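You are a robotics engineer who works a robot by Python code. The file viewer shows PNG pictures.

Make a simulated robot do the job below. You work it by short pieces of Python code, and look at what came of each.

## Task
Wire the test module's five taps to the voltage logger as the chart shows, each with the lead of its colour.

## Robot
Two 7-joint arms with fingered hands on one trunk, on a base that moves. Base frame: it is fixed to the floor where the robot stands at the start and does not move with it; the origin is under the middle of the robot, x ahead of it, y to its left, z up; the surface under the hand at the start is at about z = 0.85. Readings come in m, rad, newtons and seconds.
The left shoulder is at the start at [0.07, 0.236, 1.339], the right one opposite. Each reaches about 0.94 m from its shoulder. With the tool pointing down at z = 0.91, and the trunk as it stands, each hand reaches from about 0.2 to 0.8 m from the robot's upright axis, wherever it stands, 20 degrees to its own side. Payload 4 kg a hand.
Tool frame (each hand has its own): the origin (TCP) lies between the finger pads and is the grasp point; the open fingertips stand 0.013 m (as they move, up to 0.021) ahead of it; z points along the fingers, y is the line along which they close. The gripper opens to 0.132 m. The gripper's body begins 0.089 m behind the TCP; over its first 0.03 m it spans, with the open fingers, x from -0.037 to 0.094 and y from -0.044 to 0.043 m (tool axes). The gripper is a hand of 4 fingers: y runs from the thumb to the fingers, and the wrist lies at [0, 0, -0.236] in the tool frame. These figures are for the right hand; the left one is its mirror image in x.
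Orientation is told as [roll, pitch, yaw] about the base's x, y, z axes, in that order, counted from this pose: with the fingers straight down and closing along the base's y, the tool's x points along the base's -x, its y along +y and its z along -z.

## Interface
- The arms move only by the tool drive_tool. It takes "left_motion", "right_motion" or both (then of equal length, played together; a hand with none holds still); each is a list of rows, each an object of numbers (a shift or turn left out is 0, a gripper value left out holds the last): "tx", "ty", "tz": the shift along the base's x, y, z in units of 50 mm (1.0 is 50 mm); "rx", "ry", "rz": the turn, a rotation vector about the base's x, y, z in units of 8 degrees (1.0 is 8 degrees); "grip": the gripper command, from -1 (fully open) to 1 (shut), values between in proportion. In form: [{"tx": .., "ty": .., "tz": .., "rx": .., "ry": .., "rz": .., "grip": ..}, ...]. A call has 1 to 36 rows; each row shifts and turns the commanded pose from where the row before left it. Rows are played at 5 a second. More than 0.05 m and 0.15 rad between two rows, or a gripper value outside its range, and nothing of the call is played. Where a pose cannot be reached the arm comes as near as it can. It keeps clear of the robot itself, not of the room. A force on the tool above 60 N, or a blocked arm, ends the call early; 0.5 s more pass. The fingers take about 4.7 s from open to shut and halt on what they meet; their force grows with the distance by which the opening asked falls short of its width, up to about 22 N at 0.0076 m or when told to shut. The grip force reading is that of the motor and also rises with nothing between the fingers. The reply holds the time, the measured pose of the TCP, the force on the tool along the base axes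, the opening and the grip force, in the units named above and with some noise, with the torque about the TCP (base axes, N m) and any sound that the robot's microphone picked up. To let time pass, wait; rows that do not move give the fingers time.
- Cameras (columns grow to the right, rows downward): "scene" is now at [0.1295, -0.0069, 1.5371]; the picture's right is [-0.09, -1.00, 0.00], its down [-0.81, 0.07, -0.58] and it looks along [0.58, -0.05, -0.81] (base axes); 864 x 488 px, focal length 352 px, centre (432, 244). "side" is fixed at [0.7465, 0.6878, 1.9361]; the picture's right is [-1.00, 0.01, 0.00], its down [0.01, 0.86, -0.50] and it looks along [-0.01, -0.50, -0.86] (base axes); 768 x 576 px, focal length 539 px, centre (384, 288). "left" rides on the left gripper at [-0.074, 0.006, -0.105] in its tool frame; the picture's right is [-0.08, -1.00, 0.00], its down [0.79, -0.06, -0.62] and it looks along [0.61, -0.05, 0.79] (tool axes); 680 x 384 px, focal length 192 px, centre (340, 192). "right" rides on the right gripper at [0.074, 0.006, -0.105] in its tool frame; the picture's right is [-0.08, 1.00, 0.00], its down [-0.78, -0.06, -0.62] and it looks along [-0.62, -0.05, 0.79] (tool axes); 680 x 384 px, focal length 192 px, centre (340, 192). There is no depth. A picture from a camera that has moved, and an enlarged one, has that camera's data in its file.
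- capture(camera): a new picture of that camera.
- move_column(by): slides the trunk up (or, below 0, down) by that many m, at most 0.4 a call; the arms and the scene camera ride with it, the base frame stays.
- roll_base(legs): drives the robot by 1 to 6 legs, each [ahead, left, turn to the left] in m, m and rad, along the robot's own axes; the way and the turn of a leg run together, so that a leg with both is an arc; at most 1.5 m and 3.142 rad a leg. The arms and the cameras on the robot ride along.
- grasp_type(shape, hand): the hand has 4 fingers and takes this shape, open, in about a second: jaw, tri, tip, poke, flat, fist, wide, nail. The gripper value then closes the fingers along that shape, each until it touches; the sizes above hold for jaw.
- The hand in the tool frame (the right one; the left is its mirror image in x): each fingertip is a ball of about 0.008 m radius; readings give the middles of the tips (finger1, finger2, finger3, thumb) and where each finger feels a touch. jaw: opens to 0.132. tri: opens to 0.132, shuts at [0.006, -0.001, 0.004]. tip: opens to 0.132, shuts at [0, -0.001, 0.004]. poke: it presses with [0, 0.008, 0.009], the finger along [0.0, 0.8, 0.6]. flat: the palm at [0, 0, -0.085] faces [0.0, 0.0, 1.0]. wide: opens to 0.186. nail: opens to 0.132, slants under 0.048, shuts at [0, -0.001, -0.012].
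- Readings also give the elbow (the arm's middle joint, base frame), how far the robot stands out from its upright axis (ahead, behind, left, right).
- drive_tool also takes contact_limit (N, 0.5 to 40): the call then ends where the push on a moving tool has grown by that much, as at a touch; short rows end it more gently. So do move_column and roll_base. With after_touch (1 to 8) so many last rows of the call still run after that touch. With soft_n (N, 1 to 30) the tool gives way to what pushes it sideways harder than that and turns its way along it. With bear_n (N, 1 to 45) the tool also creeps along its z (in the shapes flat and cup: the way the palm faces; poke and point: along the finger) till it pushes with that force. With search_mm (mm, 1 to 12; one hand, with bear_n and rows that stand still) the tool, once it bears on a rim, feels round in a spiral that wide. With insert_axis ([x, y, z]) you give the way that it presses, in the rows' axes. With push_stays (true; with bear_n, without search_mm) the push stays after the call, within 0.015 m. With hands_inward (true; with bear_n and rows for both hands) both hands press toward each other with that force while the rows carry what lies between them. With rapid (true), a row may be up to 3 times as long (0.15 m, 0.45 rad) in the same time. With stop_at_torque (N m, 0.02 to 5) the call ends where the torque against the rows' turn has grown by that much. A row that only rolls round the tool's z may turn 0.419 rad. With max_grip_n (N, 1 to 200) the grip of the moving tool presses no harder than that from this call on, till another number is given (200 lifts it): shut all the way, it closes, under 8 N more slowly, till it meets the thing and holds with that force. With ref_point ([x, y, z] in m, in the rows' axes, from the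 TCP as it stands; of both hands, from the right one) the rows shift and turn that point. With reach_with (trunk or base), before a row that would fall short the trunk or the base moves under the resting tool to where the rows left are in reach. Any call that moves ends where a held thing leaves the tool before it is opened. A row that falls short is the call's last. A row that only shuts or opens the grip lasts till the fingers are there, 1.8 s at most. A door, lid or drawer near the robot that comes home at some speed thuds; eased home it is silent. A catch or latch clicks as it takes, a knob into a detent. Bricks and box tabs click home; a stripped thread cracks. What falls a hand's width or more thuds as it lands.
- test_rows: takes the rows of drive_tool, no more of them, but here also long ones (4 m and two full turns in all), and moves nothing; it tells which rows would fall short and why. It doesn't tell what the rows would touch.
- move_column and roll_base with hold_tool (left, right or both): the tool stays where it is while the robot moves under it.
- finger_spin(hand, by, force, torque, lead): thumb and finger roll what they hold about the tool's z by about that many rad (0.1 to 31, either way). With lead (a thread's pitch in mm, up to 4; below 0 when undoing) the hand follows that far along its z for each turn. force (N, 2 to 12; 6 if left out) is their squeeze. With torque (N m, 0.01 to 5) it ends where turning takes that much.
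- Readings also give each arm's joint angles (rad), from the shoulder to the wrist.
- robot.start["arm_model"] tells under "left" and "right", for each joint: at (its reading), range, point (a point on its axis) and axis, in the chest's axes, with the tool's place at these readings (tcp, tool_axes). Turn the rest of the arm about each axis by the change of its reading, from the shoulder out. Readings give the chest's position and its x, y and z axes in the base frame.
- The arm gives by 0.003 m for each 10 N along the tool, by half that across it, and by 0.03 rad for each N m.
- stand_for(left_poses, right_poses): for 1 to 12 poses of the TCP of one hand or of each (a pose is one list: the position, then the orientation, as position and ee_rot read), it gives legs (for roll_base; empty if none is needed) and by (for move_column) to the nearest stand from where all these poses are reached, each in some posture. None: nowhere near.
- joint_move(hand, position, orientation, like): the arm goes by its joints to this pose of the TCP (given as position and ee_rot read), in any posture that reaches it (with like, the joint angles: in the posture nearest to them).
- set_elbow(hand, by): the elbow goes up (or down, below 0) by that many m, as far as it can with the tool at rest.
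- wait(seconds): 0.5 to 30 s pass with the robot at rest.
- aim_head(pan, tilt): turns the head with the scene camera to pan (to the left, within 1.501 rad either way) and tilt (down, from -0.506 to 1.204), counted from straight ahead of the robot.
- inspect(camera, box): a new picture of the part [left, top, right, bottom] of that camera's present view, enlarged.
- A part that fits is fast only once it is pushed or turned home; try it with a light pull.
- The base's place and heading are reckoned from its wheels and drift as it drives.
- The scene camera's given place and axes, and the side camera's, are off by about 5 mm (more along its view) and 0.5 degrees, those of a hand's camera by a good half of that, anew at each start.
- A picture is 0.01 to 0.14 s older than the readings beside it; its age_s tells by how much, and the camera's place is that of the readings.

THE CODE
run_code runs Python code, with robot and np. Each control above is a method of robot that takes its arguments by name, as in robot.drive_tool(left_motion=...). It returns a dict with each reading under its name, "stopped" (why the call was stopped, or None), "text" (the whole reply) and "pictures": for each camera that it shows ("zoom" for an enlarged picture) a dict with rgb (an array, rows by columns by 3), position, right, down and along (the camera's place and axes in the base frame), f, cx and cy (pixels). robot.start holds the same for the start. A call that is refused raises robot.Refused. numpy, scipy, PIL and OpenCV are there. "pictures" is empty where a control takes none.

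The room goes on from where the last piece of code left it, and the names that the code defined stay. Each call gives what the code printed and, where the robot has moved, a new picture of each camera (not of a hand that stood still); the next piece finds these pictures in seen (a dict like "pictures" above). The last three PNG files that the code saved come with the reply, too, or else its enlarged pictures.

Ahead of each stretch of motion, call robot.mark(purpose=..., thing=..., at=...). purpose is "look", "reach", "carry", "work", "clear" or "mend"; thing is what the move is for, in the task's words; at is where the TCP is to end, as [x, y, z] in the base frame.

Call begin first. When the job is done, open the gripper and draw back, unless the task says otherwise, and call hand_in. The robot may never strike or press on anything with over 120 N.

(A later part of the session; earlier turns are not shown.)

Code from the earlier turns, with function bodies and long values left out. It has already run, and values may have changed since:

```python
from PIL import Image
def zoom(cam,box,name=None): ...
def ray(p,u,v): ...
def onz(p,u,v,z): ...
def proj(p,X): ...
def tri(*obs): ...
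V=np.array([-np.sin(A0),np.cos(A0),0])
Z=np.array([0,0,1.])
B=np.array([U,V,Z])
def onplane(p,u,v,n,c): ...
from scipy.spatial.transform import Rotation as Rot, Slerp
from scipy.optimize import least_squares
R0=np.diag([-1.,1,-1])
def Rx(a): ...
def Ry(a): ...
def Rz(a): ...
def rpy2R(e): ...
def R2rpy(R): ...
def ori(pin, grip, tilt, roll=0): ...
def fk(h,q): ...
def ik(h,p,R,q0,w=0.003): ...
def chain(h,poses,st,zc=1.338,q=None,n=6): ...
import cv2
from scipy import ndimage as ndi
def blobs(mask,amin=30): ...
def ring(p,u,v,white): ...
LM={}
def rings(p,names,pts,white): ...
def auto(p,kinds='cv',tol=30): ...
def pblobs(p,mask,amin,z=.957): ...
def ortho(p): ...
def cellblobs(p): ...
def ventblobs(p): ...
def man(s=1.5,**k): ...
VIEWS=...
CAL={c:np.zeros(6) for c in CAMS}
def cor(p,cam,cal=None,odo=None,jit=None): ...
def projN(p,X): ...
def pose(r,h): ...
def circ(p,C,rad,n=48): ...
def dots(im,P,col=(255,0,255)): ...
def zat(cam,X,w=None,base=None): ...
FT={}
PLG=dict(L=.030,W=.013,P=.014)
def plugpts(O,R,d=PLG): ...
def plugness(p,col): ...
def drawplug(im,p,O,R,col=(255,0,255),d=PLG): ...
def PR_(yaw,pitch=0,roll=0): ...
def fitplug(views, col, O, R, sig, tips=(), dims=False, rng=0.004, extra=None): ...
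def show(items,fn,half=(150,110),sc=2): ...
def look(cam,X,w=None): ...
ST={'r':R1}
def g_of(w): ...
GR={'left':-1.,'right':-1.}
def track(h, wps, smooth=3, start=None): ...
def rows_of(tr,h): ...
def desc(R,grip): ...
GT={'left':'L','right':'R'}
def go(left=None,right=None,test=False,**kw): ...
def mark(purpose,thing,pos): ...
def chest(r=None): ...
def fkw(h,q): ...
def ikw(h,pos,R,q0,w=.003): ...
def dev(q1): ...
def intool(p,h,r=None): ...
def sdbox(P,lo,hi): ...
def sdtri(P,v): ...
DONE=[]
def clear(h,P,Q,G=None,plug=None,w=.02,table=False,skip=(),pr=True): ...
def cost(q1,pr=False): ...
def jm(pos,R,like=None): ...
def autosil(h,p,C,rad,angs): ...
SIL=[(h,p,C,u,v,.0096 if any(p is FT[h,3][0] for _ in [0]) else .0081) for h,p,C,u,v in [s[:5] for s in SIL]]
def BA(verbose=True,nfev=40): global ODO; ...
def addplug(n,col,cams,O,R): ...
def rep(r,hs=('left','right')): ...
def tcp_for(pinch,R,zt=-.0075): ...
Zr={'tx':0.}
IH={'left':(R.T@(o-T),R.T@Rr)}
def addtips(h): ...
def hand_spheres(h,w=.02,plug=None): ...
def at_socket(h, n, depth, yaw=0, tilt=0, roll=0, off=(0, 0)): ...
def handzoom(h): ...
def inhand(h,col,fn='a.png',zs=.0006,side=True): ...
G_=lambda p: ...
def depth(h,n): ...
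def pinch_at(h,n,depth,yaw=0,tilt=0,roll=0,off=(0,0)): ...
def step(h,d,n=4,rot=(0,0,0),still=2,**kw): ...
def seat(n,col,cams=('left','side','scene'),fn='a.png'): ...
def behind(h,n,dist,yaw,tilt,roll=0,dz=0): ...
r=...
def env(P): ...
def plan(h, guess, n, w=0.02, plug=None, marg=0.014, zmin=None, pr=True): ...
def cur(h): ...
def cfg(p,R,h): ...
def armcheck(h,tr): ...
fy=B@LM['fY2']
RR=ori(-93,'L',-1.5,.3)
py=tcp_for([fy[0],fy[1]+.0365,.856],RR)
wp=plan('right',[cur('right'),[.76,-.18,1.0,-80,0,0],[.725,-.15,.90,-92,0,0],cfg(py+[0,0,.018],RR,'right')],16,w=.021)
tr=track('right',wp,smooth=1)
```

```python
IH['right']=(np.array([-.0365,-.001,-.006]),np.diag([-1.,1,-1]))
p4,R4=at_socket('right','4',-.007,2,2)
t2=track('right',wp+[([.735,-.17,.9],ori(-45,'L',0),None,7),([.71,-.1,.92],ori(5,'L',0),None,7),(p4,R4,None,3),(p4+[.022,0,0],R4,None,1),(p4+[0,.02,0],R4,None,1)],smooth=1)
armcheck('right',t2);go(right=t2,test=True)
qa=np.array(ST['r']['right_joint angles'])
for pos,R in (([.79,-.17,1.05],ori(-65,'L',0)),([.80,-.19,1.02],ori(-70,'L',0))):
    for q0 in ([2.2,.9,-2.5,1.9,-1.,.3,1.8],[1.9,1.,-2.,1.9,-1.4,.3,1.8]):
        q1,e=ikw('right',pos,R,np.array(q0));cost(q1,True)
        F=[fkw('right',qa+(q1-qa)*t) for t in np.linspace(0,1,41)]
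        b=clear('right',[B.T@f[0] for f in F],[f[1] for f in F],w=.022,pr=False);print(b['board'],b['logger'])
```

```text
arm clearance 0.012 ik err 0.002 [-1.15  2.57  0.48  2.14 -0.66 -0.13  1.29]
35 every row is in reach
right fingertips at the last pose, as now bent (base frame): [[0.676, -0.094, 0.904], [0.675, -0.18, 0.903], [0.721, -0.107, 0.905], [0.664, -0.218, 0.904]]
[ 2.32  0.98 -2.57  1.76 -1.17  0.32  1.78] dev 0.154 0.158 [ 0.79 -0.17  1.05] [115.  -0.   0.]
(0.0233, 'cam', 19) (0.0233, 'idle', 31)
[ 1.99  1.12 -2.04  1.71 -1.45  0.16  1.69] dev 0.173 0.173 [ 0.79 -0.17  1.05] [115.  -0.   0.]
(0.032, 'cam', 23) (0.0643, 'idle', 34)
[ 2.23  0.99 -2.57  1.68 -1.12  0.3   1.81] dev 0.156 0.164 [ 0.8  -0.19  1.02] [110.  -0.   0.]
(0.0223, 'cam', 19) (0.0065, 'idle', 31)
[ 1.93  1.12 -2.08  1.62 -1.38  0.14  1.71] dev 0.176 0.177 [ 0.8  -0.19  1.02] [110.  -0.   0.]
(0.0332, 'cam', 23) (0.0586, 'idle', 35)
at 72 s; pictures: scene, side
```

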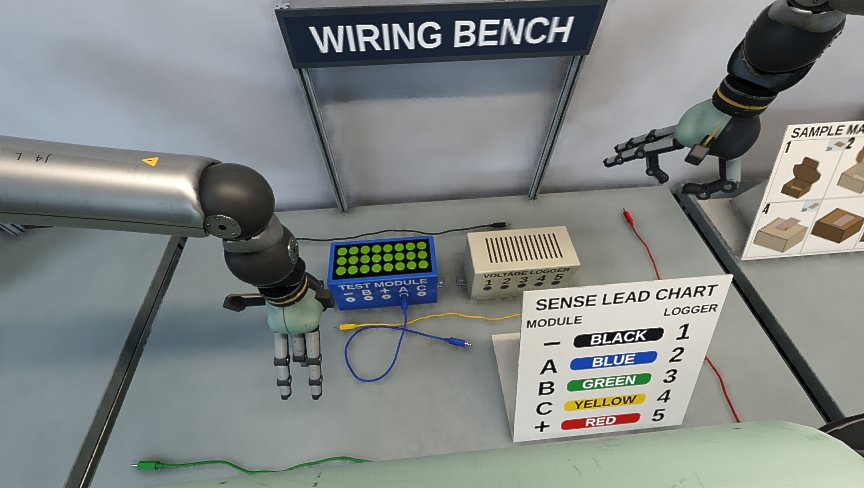

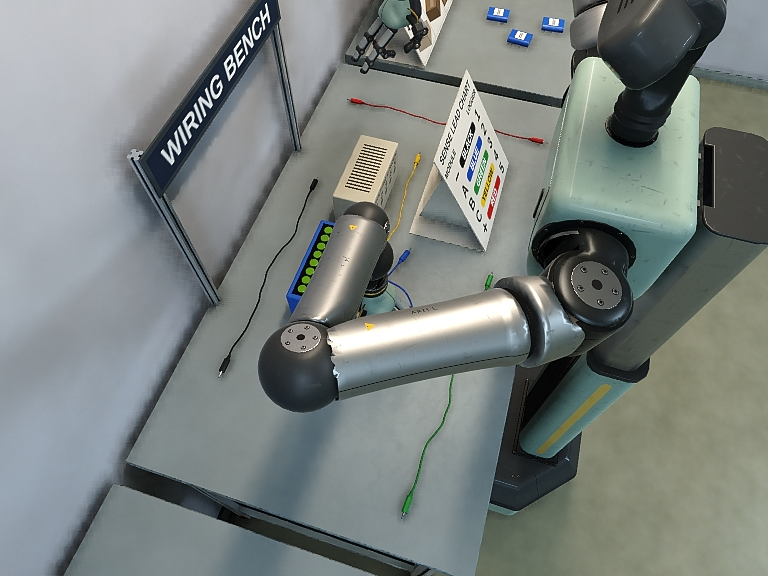

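```python
mark('reach','yellow lead, plug for the logger',py)
r=go(right=track('right',wp[:-1],smooth=1))
raw=zat('right',LM['fY2']+V*.012,130);p=cor(raw,'right')
o,Rr=fitplug([p],'yellow',LM['fY2'],PR_(-90),[.01,.01,.001,.2,.01,.2]);show([(p,o,Rr)],'a.png',(300,190),2)
VIEWS.append(('right',1,raw,{'fY2':(*proj(p,o),.7),'frY2':(*proj(p,o-Rr[:,0]*.03),.7)}))
b_=zoom('side',[350,60,490,200],'b.png')
```

```text
t 75.6 stopped: None {}
  right [ 0.7234 -0.1158  0.8803] pin/tilt/roll [-92.1  -2.2   0.1] F [ 0.7 -0.1 -0.7] w 0.0213 gf 0.0 None
    tips [ 0.0005  0.0183 -0.0108] [ 0.0001 -0.0201 -0.0119] q [-1.105, 2.211, 0.382, 1.937, -0.698, 0.021, 2.447] elbow [ 0.57 -0.24  1.4 ]
yellow front [ 0.7205 -0.1462  0.855 ] yaw -89.7 pitch -0.3 roll 4.7 [93]
at 76 s; pictures: scene, right, side, a.png, b.png
```

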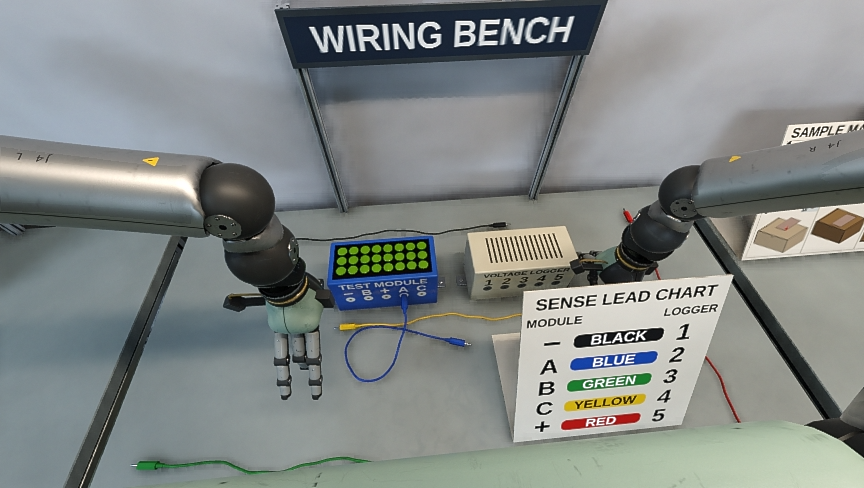

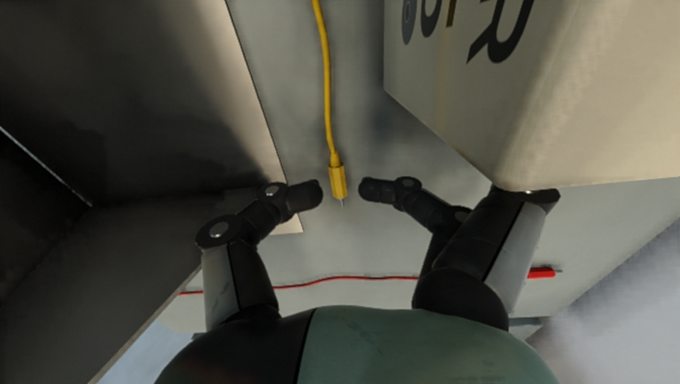

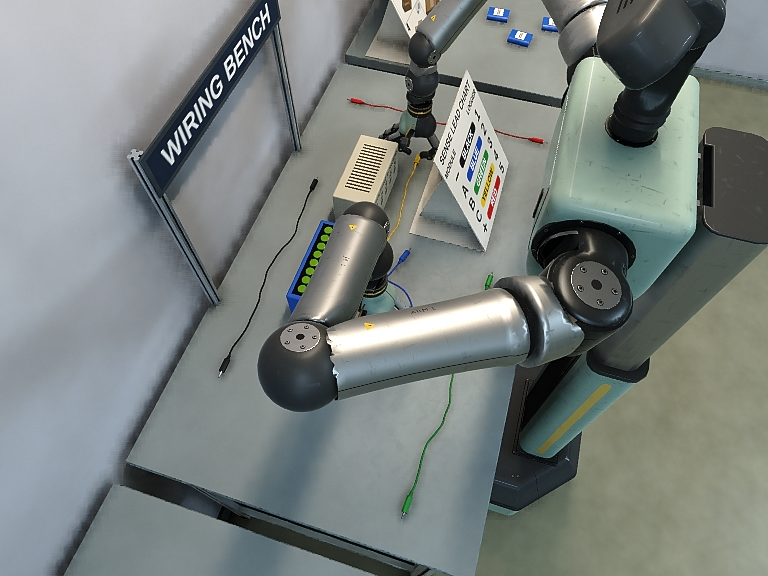

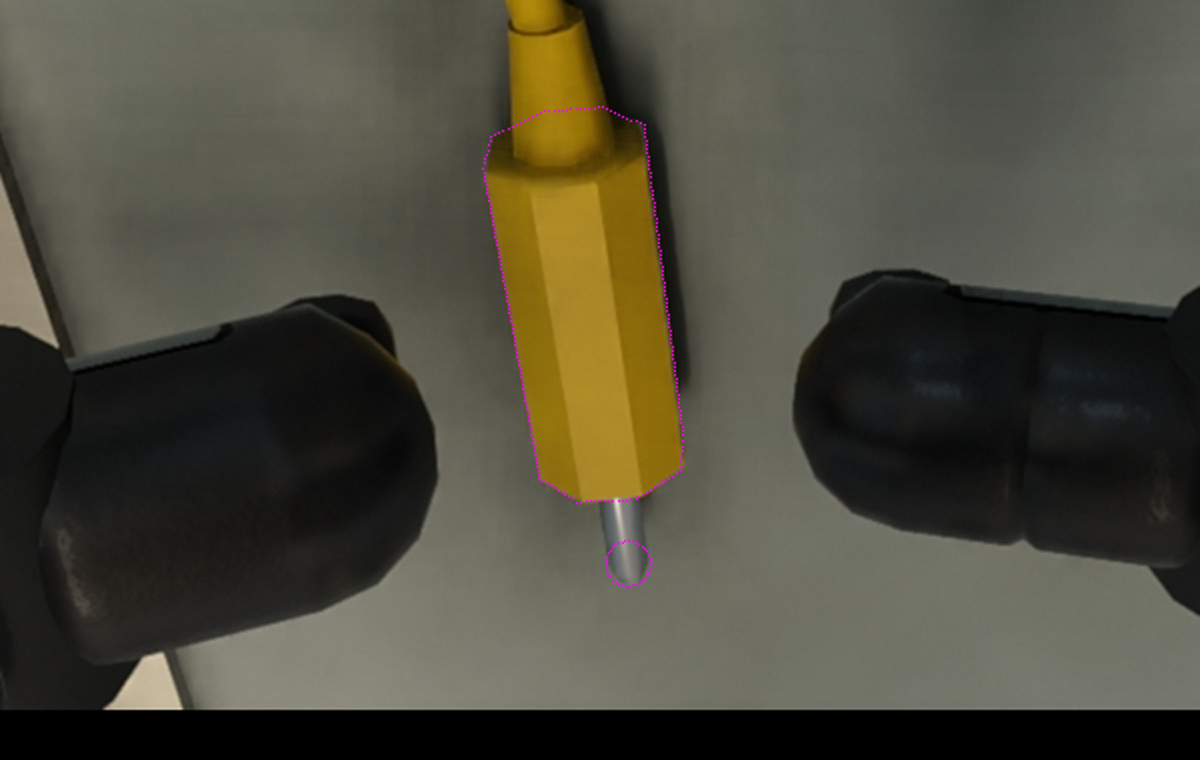

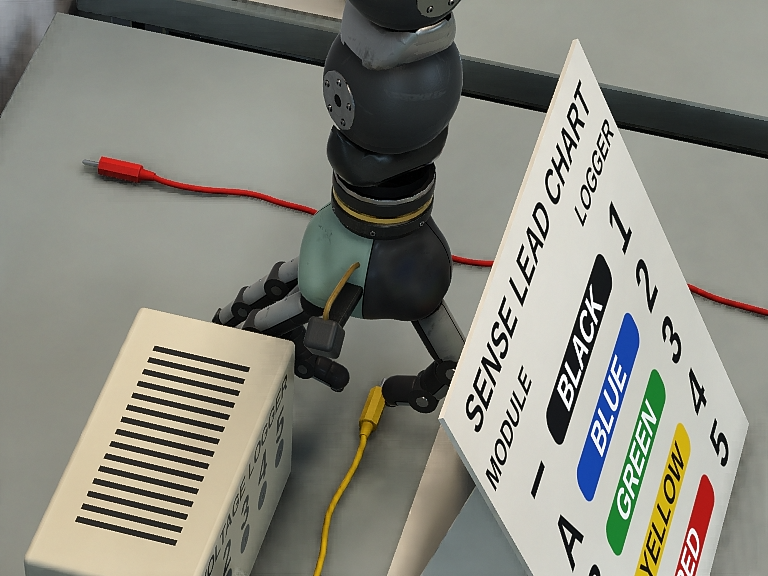

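```python
SIL=[s for s in SIL if not (s[0]=='right' and any(s[1] is FT['right',i][0] for i in (1,3)))]
addtips('right');BA(False);print(CAL['right'],B@LM['fY2'],B@LM['4'])
def pick(h,pos,R,w=None,force=5):
    T,_=pose(ST['r'],h);b=B@T;n=max(2,int(np.ceil(np.linalg.norm(b-pos-[0,0,.012])/.005)))
    r=go(**{h:track(h,[(pos+[0,0,.012],R,w,n),(pos+[0,0,.002],R,None,3)],smooth=1)},contact_limit=5)
    if r['stopped']: return r
    r=robot.drive_tool(**{h+'_motion':[{'tz':-.04},{'tz':-.02},Zr,Zr]},bear_n=3,insert_axis=[0,0,-1]);rep(r,[h])
    r=robot.drive_tool(**{h+'_motion':[{'grip':1.},Zr]},max_grip_n=force);GR[h]=1.;rep(r,[h]);return r
fy=B@LM['fY2'];RR=ori(-92,'L',-1.5,.3);py=tcp_for([fy[0]+.001,fy[1]+.0362,.856],RR)
r=pick('right',py,RR,.016)
a_=zoom('right',[275,150,405,250]);Image.fromarray(G_(a_)).save('a.png')
b_=look('side',LM['fY2']);Image.fromarray(G_(b_)).save('b.png')
```

```text
[-0.0019  0.001  -0.0027 -0.0026 -0.0024  0.0042] [ 0.72   -0.1453  0.8558] [0.7568 0.0002 0.8999]
t 77.6 stopped: None {}
  right [ 0.7212 -0.1067  0.8505] pin/tilt/roll [-92.   -1.4   0.5] F [-0.8  0.1  0.4] w 0.0161 gf 0.0 None
    tips [ 0.      0.0163 -0.0114] [-0.0004 -0.0181 -0.0116] q [-1.155, 2.354, 0.264, 1.916, -0.515, -0.002, 2.531] elbow [ 0.6  -0.21  1.41]
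t 78.7 stopped: None {'left_mean force': [0.07, 0.08, 0.0], 'right_mean force': [-0.58, 0.0, 2.55]}
  right [ 0.7218 -0.108   0.8469] pin/tilt/roll [-92.   -1.5   0.5] F [-0.9  0.9  2.7] w 0.0164 gf 0.1 [None, None, None, [-0.0025, -0.016, -0.0034]]
    tips [ 0.      0.0163 -0.0114] [-0.0003 -0.0181 -0.0136] q [-1.169, 2.358, 0.269, 1.906, -0.511, -0.002, 2.529] elbow [ 0.61 -0.21  1.41]
t 80.2 stopped: None {'left_mean force': [0.04, -0.02, -0.01], 'right_mean force': [0.52, -0.19, 2.53]}
  right [ 0.7246 -0.1097  0.8478] pin/tilt/roll [-92.1  -1.3   1.3] F [4.1 0.8 4.4] w 0.0039 gf 4.3 [[0.0232, 0.0935, -0.0043], [-0.0006, 0.0017, -0.0107], [-0.0234, 0.0978, -0.0005], [-0.002, -0.0044, -0.0105]]
    tips [ 0.0001  0.0069 -0.0116] [-0.0004 -0.0125 -0.0127] q [-1.15, 2.405, 0.206, 1.913, -0.44, -0.003, 2.56] elbow [ 0.61 -0.2   1.41]
at 80 s; pictures: scene, right, side, a.png, b.png
```

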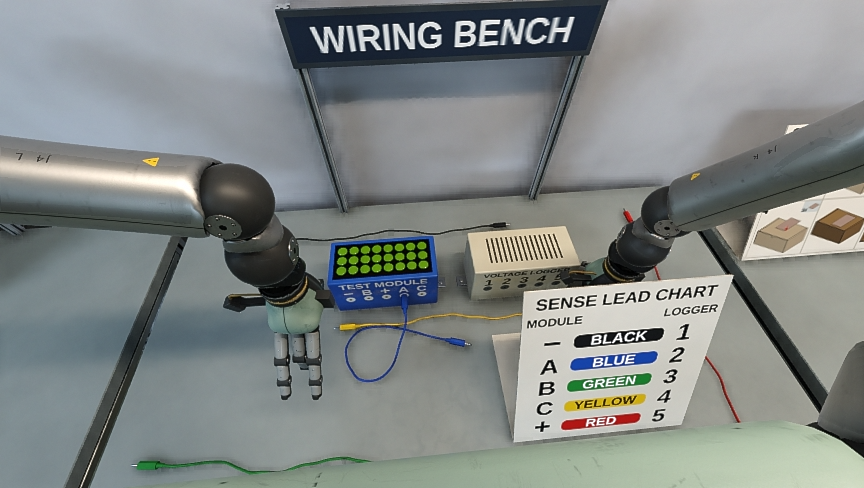

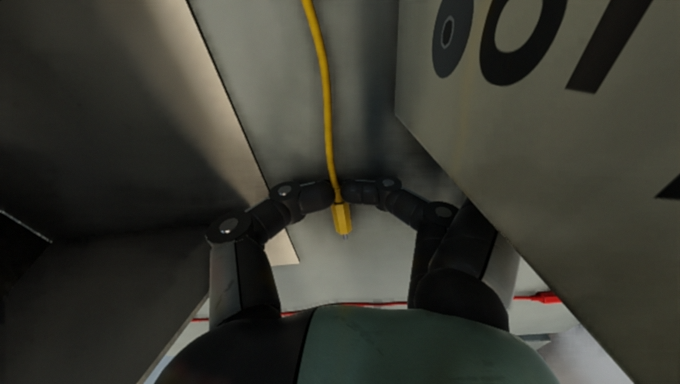

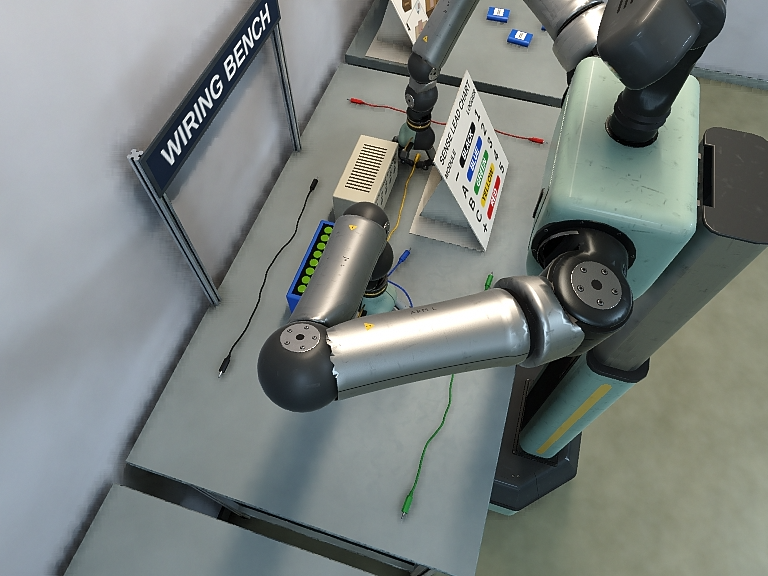

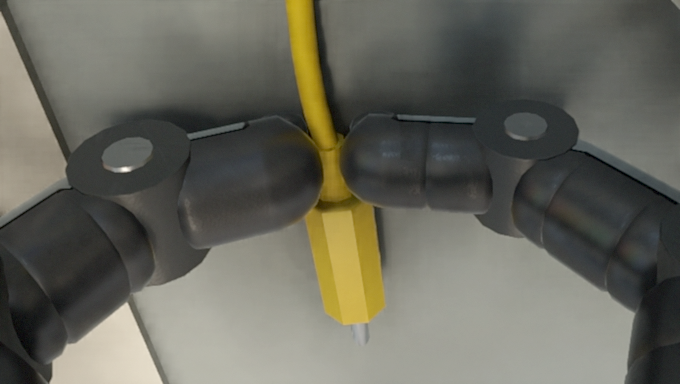

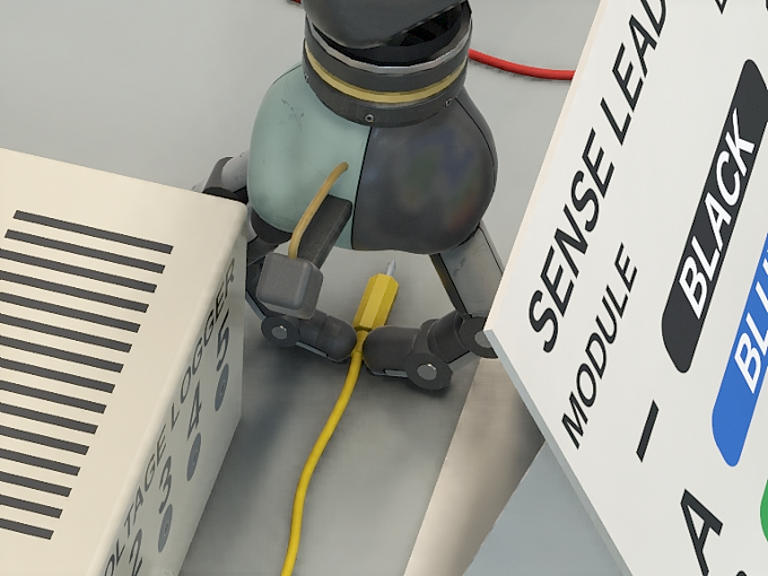

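```python
T,R=pose(ST['r'],'right');b=B@T
mark('carry','yellow lead, plug for logger socket 4',p4)
r=go(right=track('right',[(b+[0,-.003,.024],R,None,3),(b+[.002,-.015,.045],R,None,2)],smooth=1),max_grip_n=9);print(r['right_fingertips'])
def handzoom(h): return zoom(h,[275,150,405,260]) if (GT[h]=='L')==(h=='right') else zoom(h,[275,95,405,215])
def inhand(h,col,cams=(),fn='a.png',sig=(.004,.003,.003,.3,.15,.15),tips=None,rng=.004):
    T,R=pose(ST['r'],h);O,Rp=IH[h];o=T+R@O;Rr=R@Rp
    vs=[cor(handzoom(h),h)]+[look(c,o) for c in cams];ST['vs']=vs
    for k in range(2): o,Rr=fitplug(vs,col,o,Rr,sig,rng=rng)
    IH[h]=(R.T@(o-T),R.T@Rr);O,Rp=IH[h]
    print('in hand',O,Rp[:,0],'at pinch',O-Rp[:,0]*O[0]/Rp[0,0],'tip',B@(o+Rr[:,0]*.014));show([(p,o,Rr) for p in vs],fn,(130,130),3)
inhand('right','yellow',['side'])
```

```text
t 81.6 stopped: None {}
  right [ 0.7224 -0.1255  0.8903] pin/tilt/roll [-92.1  -1.5   0.2] F [0.2 0.1 0. ] w 0.002 gf 9.5 [None, [-0.0012, 0.0004, -0.0106], None, [-0.0006, -0.0061, -0.0113]]
    tips [ 0.0001  0.0069 -0.0116] [-0.0006 -0.0122 -0.0127] q [-0.998, 2.314, 0.204, 1.963, -0.571, 0.063, 2.503] elbow [ 0.58 -0.22  1.44]
[[0.023, 0.0788, 0.0045], [0.0001, 0.0069, -0.0116], [-0.0226, 0.0791, 0.0035], [-0.0006, -0.0122, -0.0127]]
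yellow front [ 0.7182 -0.1601  0.9019] yaw -99.4 pitch 16.5 roll 4.7 [38, 42] 
yellow front [ 0.7182 -0.1596  0.9028] yaw -99.7 pitch 20.0 roll -0.3 [41, 43] 
in hand [-0.0339 -0.0029 -0.0134] [-0.9224 -0.1216 -0.3666] at pinch [0.     0.0015 0.0001] tip [ 0.716  -0.1726  0.9075]
at 82 s; pictures: scene, right, side, a.png
```

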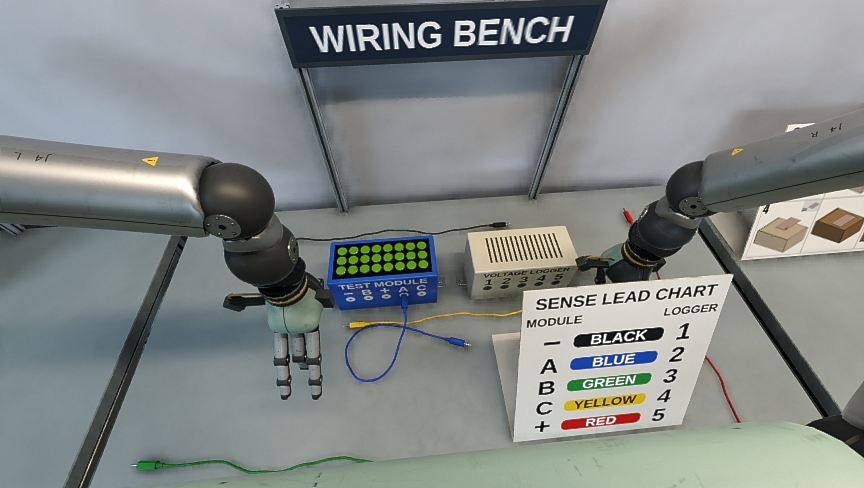

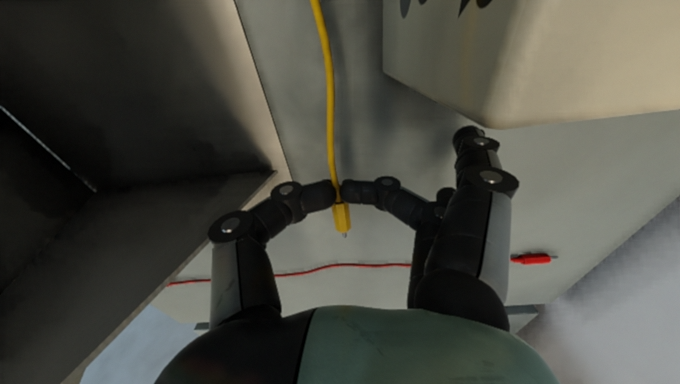

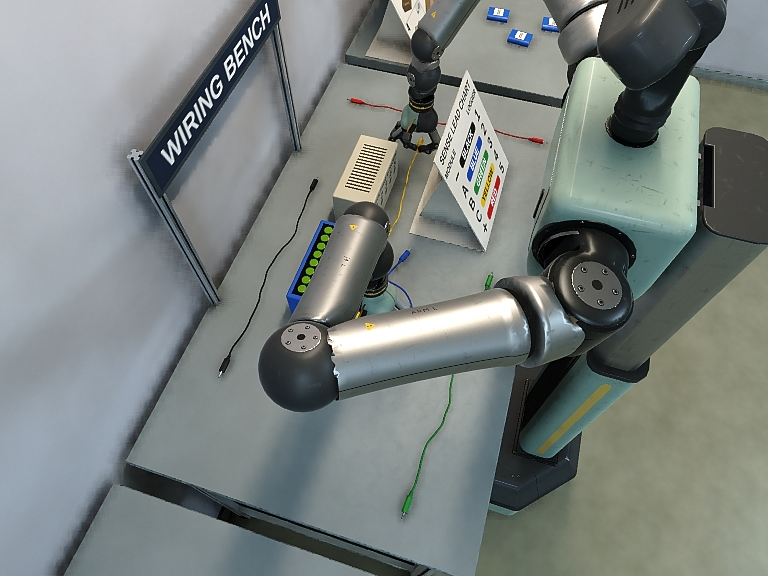

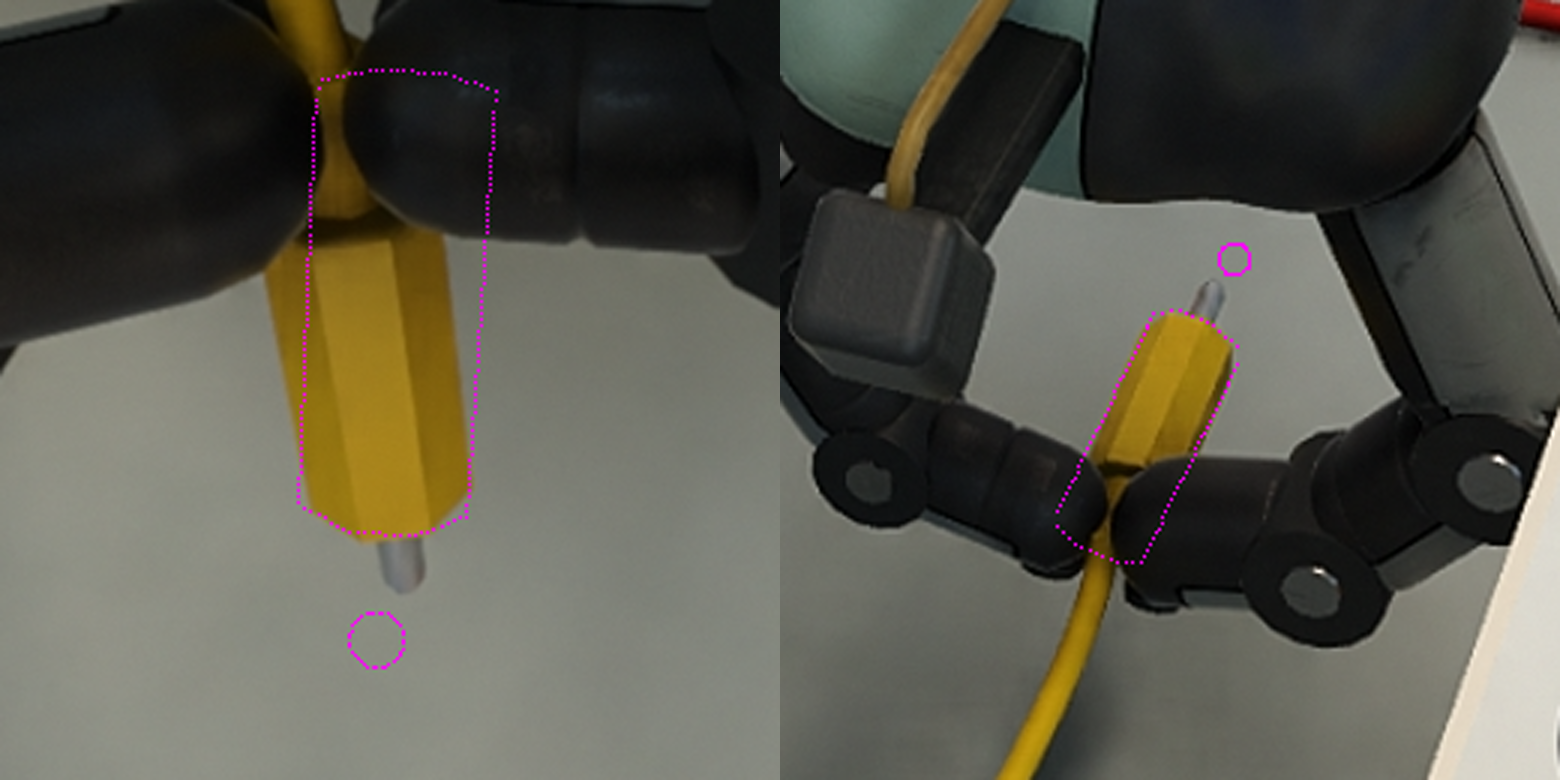

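```python
def fingermask(p,h,grow=.0012):
    r=ST['r'];T,R=pose(r,h);ft=np.array(r[h+'_fingertips']);m=np.zeros(p['rgb'].shape[:2],np.uint8)
    for c,e,rad in ((ft[1],[0,.021,-.007],.0085),(ft[3],[0,-.022,-.007],.0098)):
        c=c*[0,1,1];pts=np.vstack([circ(p,T+R@c,rad+grow),circ(p,T+R@(c+e),rad+.002+grow)])
        cv2.fillConvexPoly(m,cv2.convexHull(pts.astype(np.int32)),1)
    return m>0
def fit2(h,col,vs,x0,sig,feats=(),rng=.003):
    # x: reach of the front from the pinch, y, z at the pinch, yaw, pitch, roll (tool axes)
    T,R=pose(ST['r'],h);sx=-1 if GT[h]=='L' else 1;Rb=np.diag([sx,-sx,-1.]);x0=np.array(x0,float);sig=np.array(sig,float)
    def mk(x):
        y=x0+x*sig;Rp=Rb@Rz(y[3])@Ry(-y[4])@Rx(y[5]);O=np.array([0,y[1],y[2]])+Rp[:,0]*y[0];return T+R@O,R@Rp,O,Rp,y
    F=[plugness(p,col) for p in vs];MK=[fingermask(p,h) for p in vs];x=np.zeros(6)
    def fres(o,Rr): return [(proj(vs[i],o+Rr@np.array(q))-[u,v])/max(.7,vs[i]['f']/((o-vs[i]['position'])@vs[i]['along'])*.0001) for i,q,u,v in feats]
    if feats: x=least_squares(lambda x:np.concatenate(fres(*mk(x)[:2])+[x]),x).x
    for it in range(8):
        o,Rr=mk(x)[:2];X=plugpts(o,Rr);E=[]
        for p,f,m in zip(vs,F,MK):
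            Q=projN(p,X);hi=cv2.convexHull(Q.astype(np.float32),returnPoints=False)[:,0];c=Q.mean(0)
            ppm=p['f']/((o-p['position'])@p['along']);Rg=max(3,int(ppm*max(rng*.7**it,.0007)));ts=np.arange(-Rg-3,Rg+4.);e=[]
            for i,j in zip(hi,np.roll(hi,1)):
                L=np.linalg.norm(Q[i]-Q[j])
                if L<3 or (i>=8 and j>=8): continue
                n=np.array([Q[i,1]-Q[j,1],Q[j,0]-Q[i,0]])/L
                if n@(Q[i]-c)<0:n=-n
                k_=max(1,int(L/max(3,ppm*.0008)))
                for w in (np.arange(k_)+.5)/k_:
                    q=Q[i]*(1-w)+Q[j]*w;P=q+np.outer(ts,n)
                    pr=ndi.map_coordinates(f,[P[:,1]-.5,P[:,0]-.5],order=1,mode='nearest')
                    k=np.nonzero((pr[:-1]>=.5)&(pr[1:]<.5))[0];k=k[(k>=2)&(k<len(ts)-3)]
                    if len(k)==0: continue
                    k=k[np.abs(ts[k]).argmin()];t=ts[k]+(pr[k]-.5)/(pr[k]-pr[k+1]);z=q+n*t
                    if not(0<=z[0]<m.shape[1] and 0<=z[1]<m.shape[0] and 0<=q[0]<m.shape[1] and 0<=q[1]<m.shape[0]) or m[int(z[1]),int(z[0])] or m[int(q[1]),int(q[0])]: continue
                    e.append((i,j,w,*z,*n,ppm))
            E.append(np.array(e).reshape(-1,8))
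        def res(x):
            o,Rr=mk(x)[:2];X=plugpts(o,Rr);out=[]
            for n_,(p,e) in enumerate(zip(vs,E)):
                Q=projN(p,X);q=Q[e[:,0].astype(int)]*(1-e[:,2:3])+Q[e[:,1].astype(int)]*e[:,2:3]
                s=e[:,7]*(.0003 if n_==0 else .003);r_=((q-e[:,3:5])*e[:,5:7]).sum(1)/s;c=max(1,8*.6**it)
                out.append(np.sign(r_)*c*np.sqrt(np.log1p((r_/c)**2)))
            return np.concatenate(out+fres(o,Rr)+[x])
        x=least_squares(res,x).x
    o,Rr,O,Rp,y=mk(x);IH[h]=(O,Rp);ST[h+'y']=y
    print('reach %.4f y %.4f z %.4f yaw %.1f pitch %.1f roll %.1f'%tuple(y),[len(e) for e in E],'tip',B@(o+Rr[:,0]*.014));return o,Rr
def drawplug(im,p,O,R,col=(255,0,255),d=PLG):
    X=plugpts(O,R,d);Q=projN(p,X);h=cv2.convexHull(Q.astype(np.float32))[:,0]
    ln=lambda a,b:dots(im,np.linspace(a,b,max(2,int(np.linalg.norm(a-b)/3))),col)
    for a,b in zip(h,np.roll(h,1,0)): ln(a,b)
    k=0 if (p['position']-O)@R[:,0]>0 else 8
    for i in range(8): ln(Q[k+i],Q[k+(i+1)%8])
    dots(im,circ(p,O+R[:,0]*(d['P']-.0017),.0017,24),col)
def grid(items,fn,half=(120,120),sc=3):
    ims=[]
    for p,O,R,c in items:
        im=G_(p);drawplug(im,p,O,R);u,v=proj(p,c).astype(int);u0,v0=u-half[0],v-half[1]
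        im=np.pad(im,((400,400),(400,400),(0,0)));im=cv2.resize(im[v0+400:v0+400+2*half[1],u0+400:u0+400+2*half[0]],None,fx=sc,fy=sc,interpolation=cv2.INTER_CUBIC)
        ims.append(im);ST.setdefault('crop',[]).append((u0,v0))
    ST['crop']=ST['crop'][-len(items):];ST['cw']=(2*half[0]*sc,sc);Image.fromarray(np.hstack(ims)).save(fn)
def px(x,y):
    w,sc=ST['cw'];i=int(x//w);return i,ST['crop'][i][0]+(x-i*w)/sc,ST['crop'][i][1]+y/sc
BOOT=([.0365,-.002,-.0105,0,0,0],[.001,.0007,.0012,6,10,15])
o,Rr=fit2('right','yellow',ST['vs'],*BOOT);grid([(p,o,Rr,o-Rr[:,0]*.008) for p in ST['vs']],'a.png')
```

```text
reach 0.0357 y -0.0036 z -0.0113 yaw 1.5 pitch -2.2 roll -2.1 [59, 36] tip [ 0.7182 -0.1752  0.8984]
at 82 s; pictures: a.png
```

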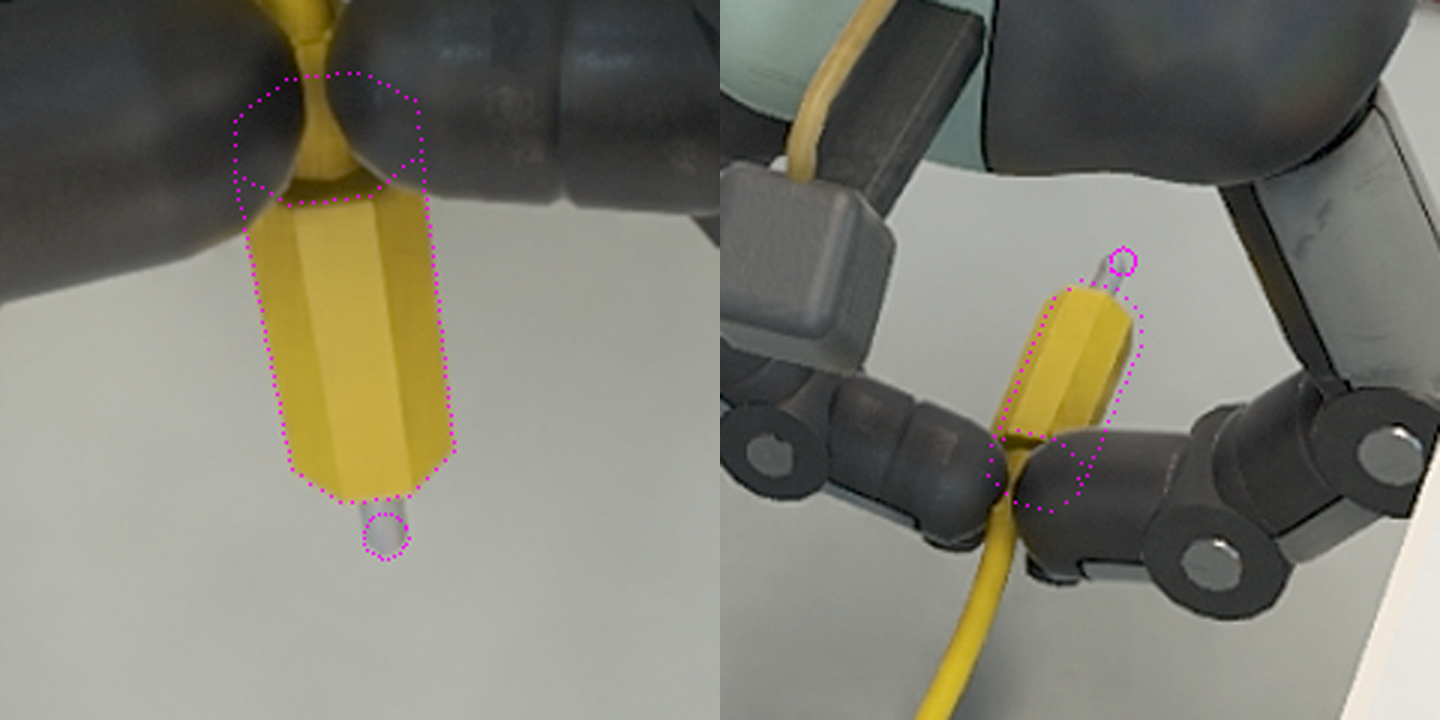

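```python
p4,R4=at_socket('right','4',-.007,0,3)
wp=plan('right',[cur('right'),[.735,-.17,.90,-50,-2,0],[.73,-.14,.92,15,-4,0],[.70,-.07,.905,8,0,0],cfg(p4,R4,'right')],24,plug=IH['right'])
tr=track('right',wp,smooth=1);clear('right',*tr,plug=IH['right'],table=True);armcheck('right',tr);go(right=tr,test=True)
print(max(Rot.from_matrix(a@b.T).magnitude() for a,b in zip(tr[1][1:],tr[1])))
```

```text
[[  0.7224  -0.1255   0.8903 -92.1     -1.5      0.2      0.0128]
 [  0.7206  -0.1343   0.8958 -82.3905  -2.1903  -0.9644   0.0151]
 [  0.71    -0.1423   0.8986 -72.7167  -2.8676  -1.4944   0.0205]
 [  0.6984  -0.1483   0.9008 -62.9091  -3.5285  -1.8742   0.0155]
 [  0.688   -0.1482   0.9026 -52.5232  -4.1616  -2.1233   0.0164]
 [  0.6805  -0.1423   0.904  -42.001   -4.7225  -2.2881   0.0173]
 [  0.6763  -0.1324   0.905  -32.2181  -5.1274  -2.3561   0.0135]
 [  0.6797  -0.1161   0.905  -24.8426  -5.1221  -2.2257   0.0139]
 [  0.6833  -0.0949   0.9037 -19.4747  -4.6676  -1.8916   0.014 ]
 [  0.6857  -0.0713   0.9014 -14.9552  -3.9144  -1.46     0.0141]
 [  0.6885  -0.0469   0.8984 -10.6052  -2.7177  -0.9827   0.0148]
 [  0.6913  -0.0221   0.8944  -5.7957  -1.0213  -0.51     0.0147]
 [  0.7007   0.0025   0.8879  -0.       3.       0.       0.0072]]
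right clear {'logger': (0.0072, 'pin', 24), 'board': (0.009, 'wrist', 24), 'rib1': (0.0142, 'idle', 20), 'rib2': (0.0127, 'thumb', 1), 'table': (0.0264, 'idle', 24)}
arm clearance 0.008 ik err 0.000 [-1.13  2.57  0.4   2.14 -0.59 -0.15  1.28]
24 every row is in reach
right fingertips at the last pose, as now bent (base frame): [[0.671, -0.132, 0.884], [0.67, -0.207, 0.9], [0.714, -0.146, 0.887], [0.664, -0.225, 0.901]]
0.11799455480397605
at 82 s; pictures: scene, side
```

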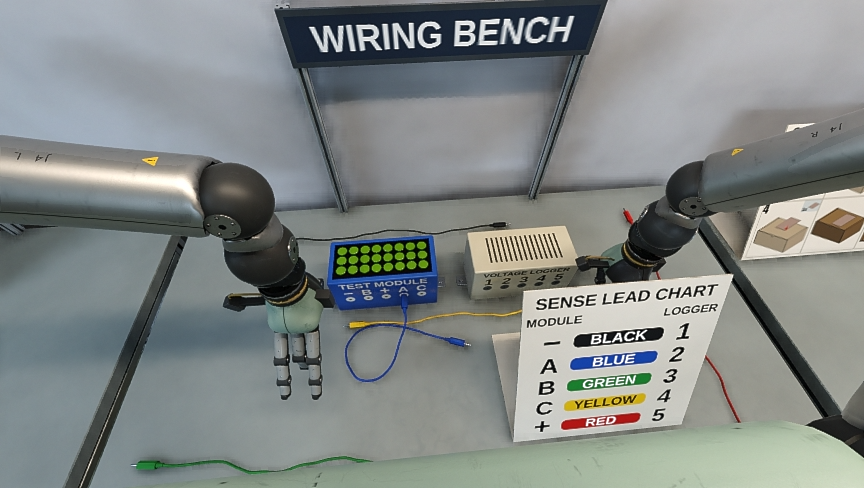

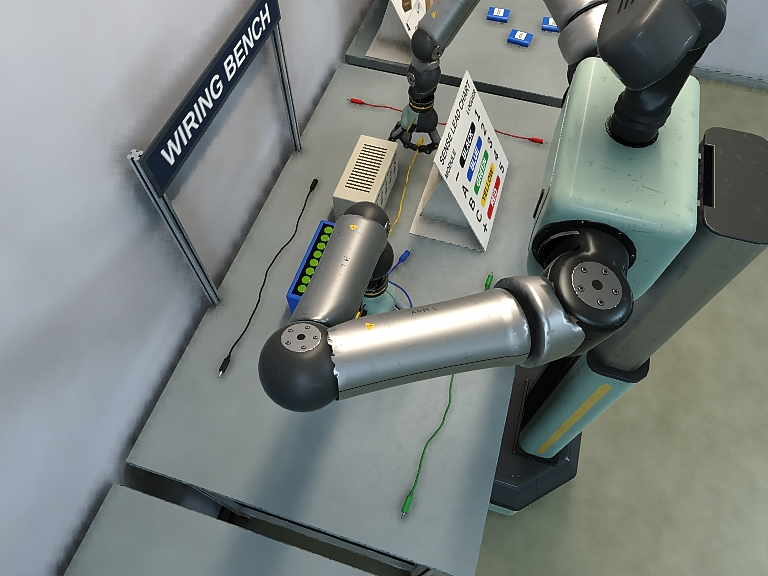

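```python
mark('carry','yellow lead, plug for logger socket 4',p4)
r=go(right=tr,contact_limit=4,max_grip_n=13)
def check(h,col,n,cams=('side',),prior=None,fn='a.png'):
    T,R=pose(ST['r'],h);vs=[cor(handzoom(h),h)]+[look(c,T+R@IH[h][0]) for c in cams];ST['vs']=vs
    o,Rr=fit2(h,col,vs,*(prior or (ST[h+'y'],[.0005,.0005,.0005,5,8,15])))
    if n:
        t=np.linspace(0,6.28,60)
        for p in vs:
            p['rgb']=p['rgb'].copy()
            for rr in (.009,.0018): dots(p['rgb'],projN(p,LM[n]+rr*(np.outer(np.cos(t),V)+np.outer(np.sin(t),Z))),(0,255,255))
        depth(h,n)
    grid([(p,o,Rr,o) for p in vs],fn)
check('right','yellow','4')
```

```text
t 90.5 stopped: None {}
  right [0.7008 0.0051 0.8884] pin/tilt/roll [-0.2  3.   0.3] F [ 0.4 -1.5 -0.6] w 0.0008 gf 12.6 [None, [-0.0006, 0.0007, -0.0095], None, [-0.0007, -0.0048, -0.0103]]
    tips [ 0.      0.0073 -0.0109] [ 0.0005 -0.0108 -0.0128] q [-1.164, 2.498, 0.478, 2.152, -0.672, -0.176, 1.265] elbow [ 0.63 -0.17  1.42]
reach 0.0358 y -0.0033 z -0.0112 yaw 1.7 pitch -4.1 roll -5.7 [57, 0] tip [0.75   0.0031 0.8985]
  tip in socket (mm) [-6.8  2.9 -1.4] pinch [-56.6   1.6  -0.4] torque [ 0.01  0.   -0.04]
at 90 s; pictures: scene, right, side, a.png
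```

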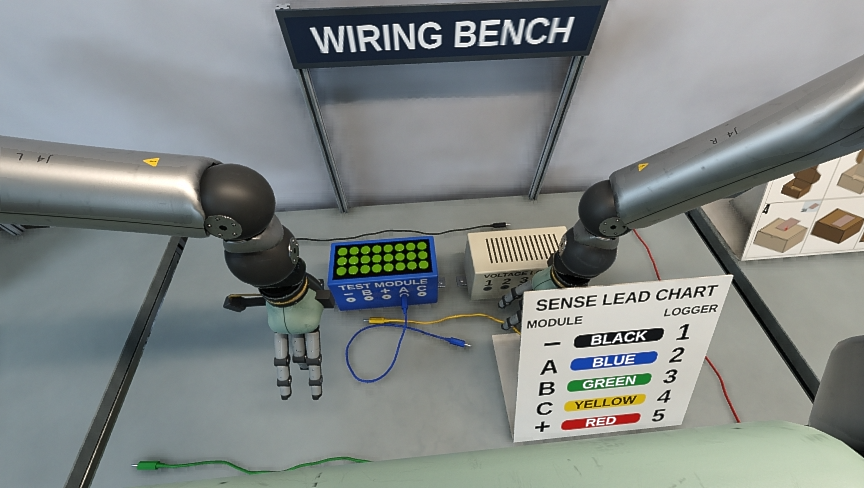

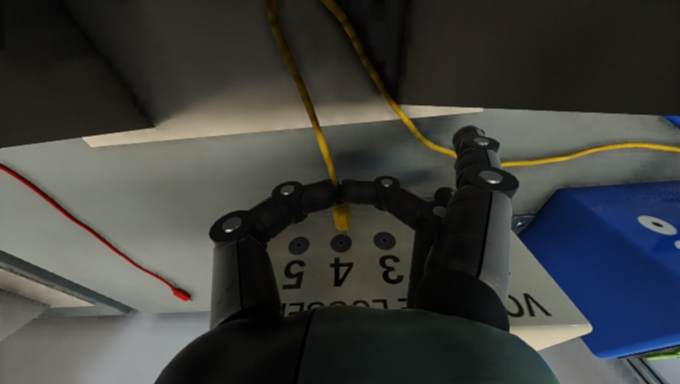

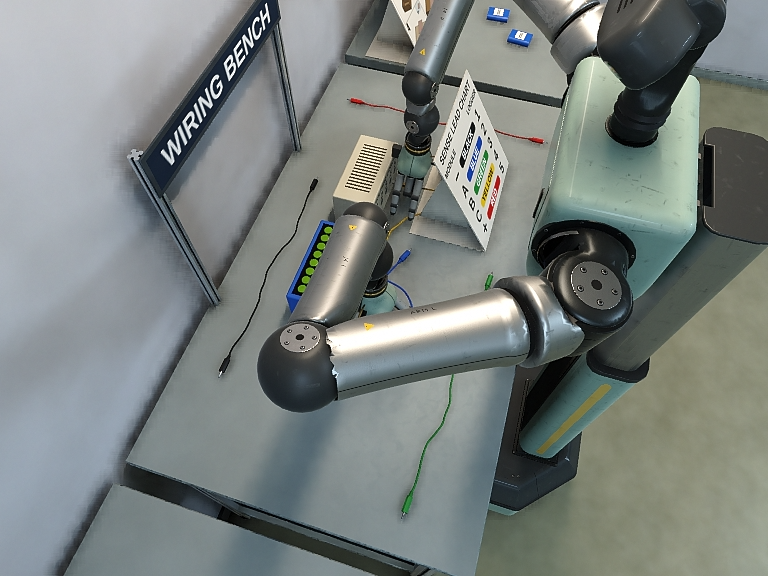

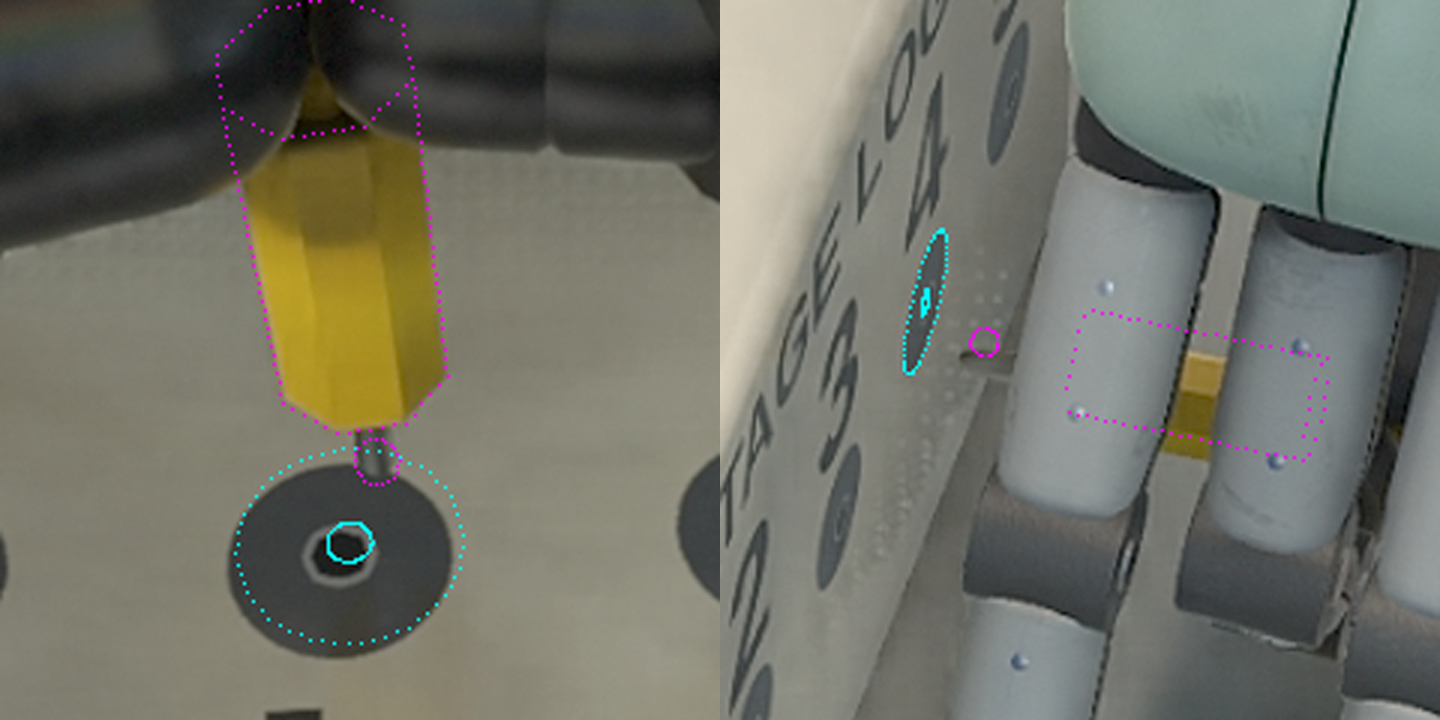

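```python
def tripx(*pts):
    return tri(*[(ST['vs'][px(*q)[0]],*px(*q)[1:]) for q in pts])
t_,e1=tripx((376,462),(977,359));s_,e2=tripx((340,556),(926,302));rel=B@(t_-s_)+[.0017,0,0];print(rel,e1,e2,B@s_)
T,R=pose(ST['r'],'right');tipt=IH['right'][0]+IH['right'][1][:,0]*.014
def movetip(h,d,rot=(0,0,0),n=3,**kw):
    T,R=pose(ST['r'],h);a=B@R@(IH[h][0]+IH[h][1][:,0]*.014)
    return step(h,np.array(d)+a-Rot.from_rotvec(np.radians(rot)).apply(a),n,rot,**kw)
mark('work','yellow lead, plug into logger socket 4',p4+[.021,0,0])
r=movetip('right',np.array([-.002,0,0])-rel,rot=(0,-1.3,-.7),still=0,contact_limit=4)
check('right','yellow','4')
```

```text
[-0.006   0.0036 -0.0035] [0.0009, 0.0009] [0.0006, 0.0006] [ 0.757  -0.0002  0.9004]
t 91.5 stopped: None {}
  right [0.7056 0.0014 0.8903] pin/tilt/roll [-0.7  4.6  0.3] F [-0.4 -0.4  1.1] w 0.0008 gf 12.9 [None, [-0.0008, 0.0012, -0.0097], None, [-0.0012, -0.0052, -0.0107]]
    tips [ 0.      0.0073 -0.0109] [ 0.0005 -0.0108 -0.0128] q [-1.155, 2.48, 0.469, 2.161, -0.663, -0.204, 1.258] elbow [ 0.63 -0.17  1.42]
reach 0.0358 y -0.0036 z -0.0112 yaw 1.4 pitch -5.9 roll -4.1 [54, 0] tip [ 0.7544 -0.0017  0.9003]
  tip in socket (mm) [-2.4 -1.9  0.4] pinch [-52.2  -2.4   1.5] torque [-0.01 -0.03 -0.01]
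at 91 s; pictures: scene, right, side, a.png
```

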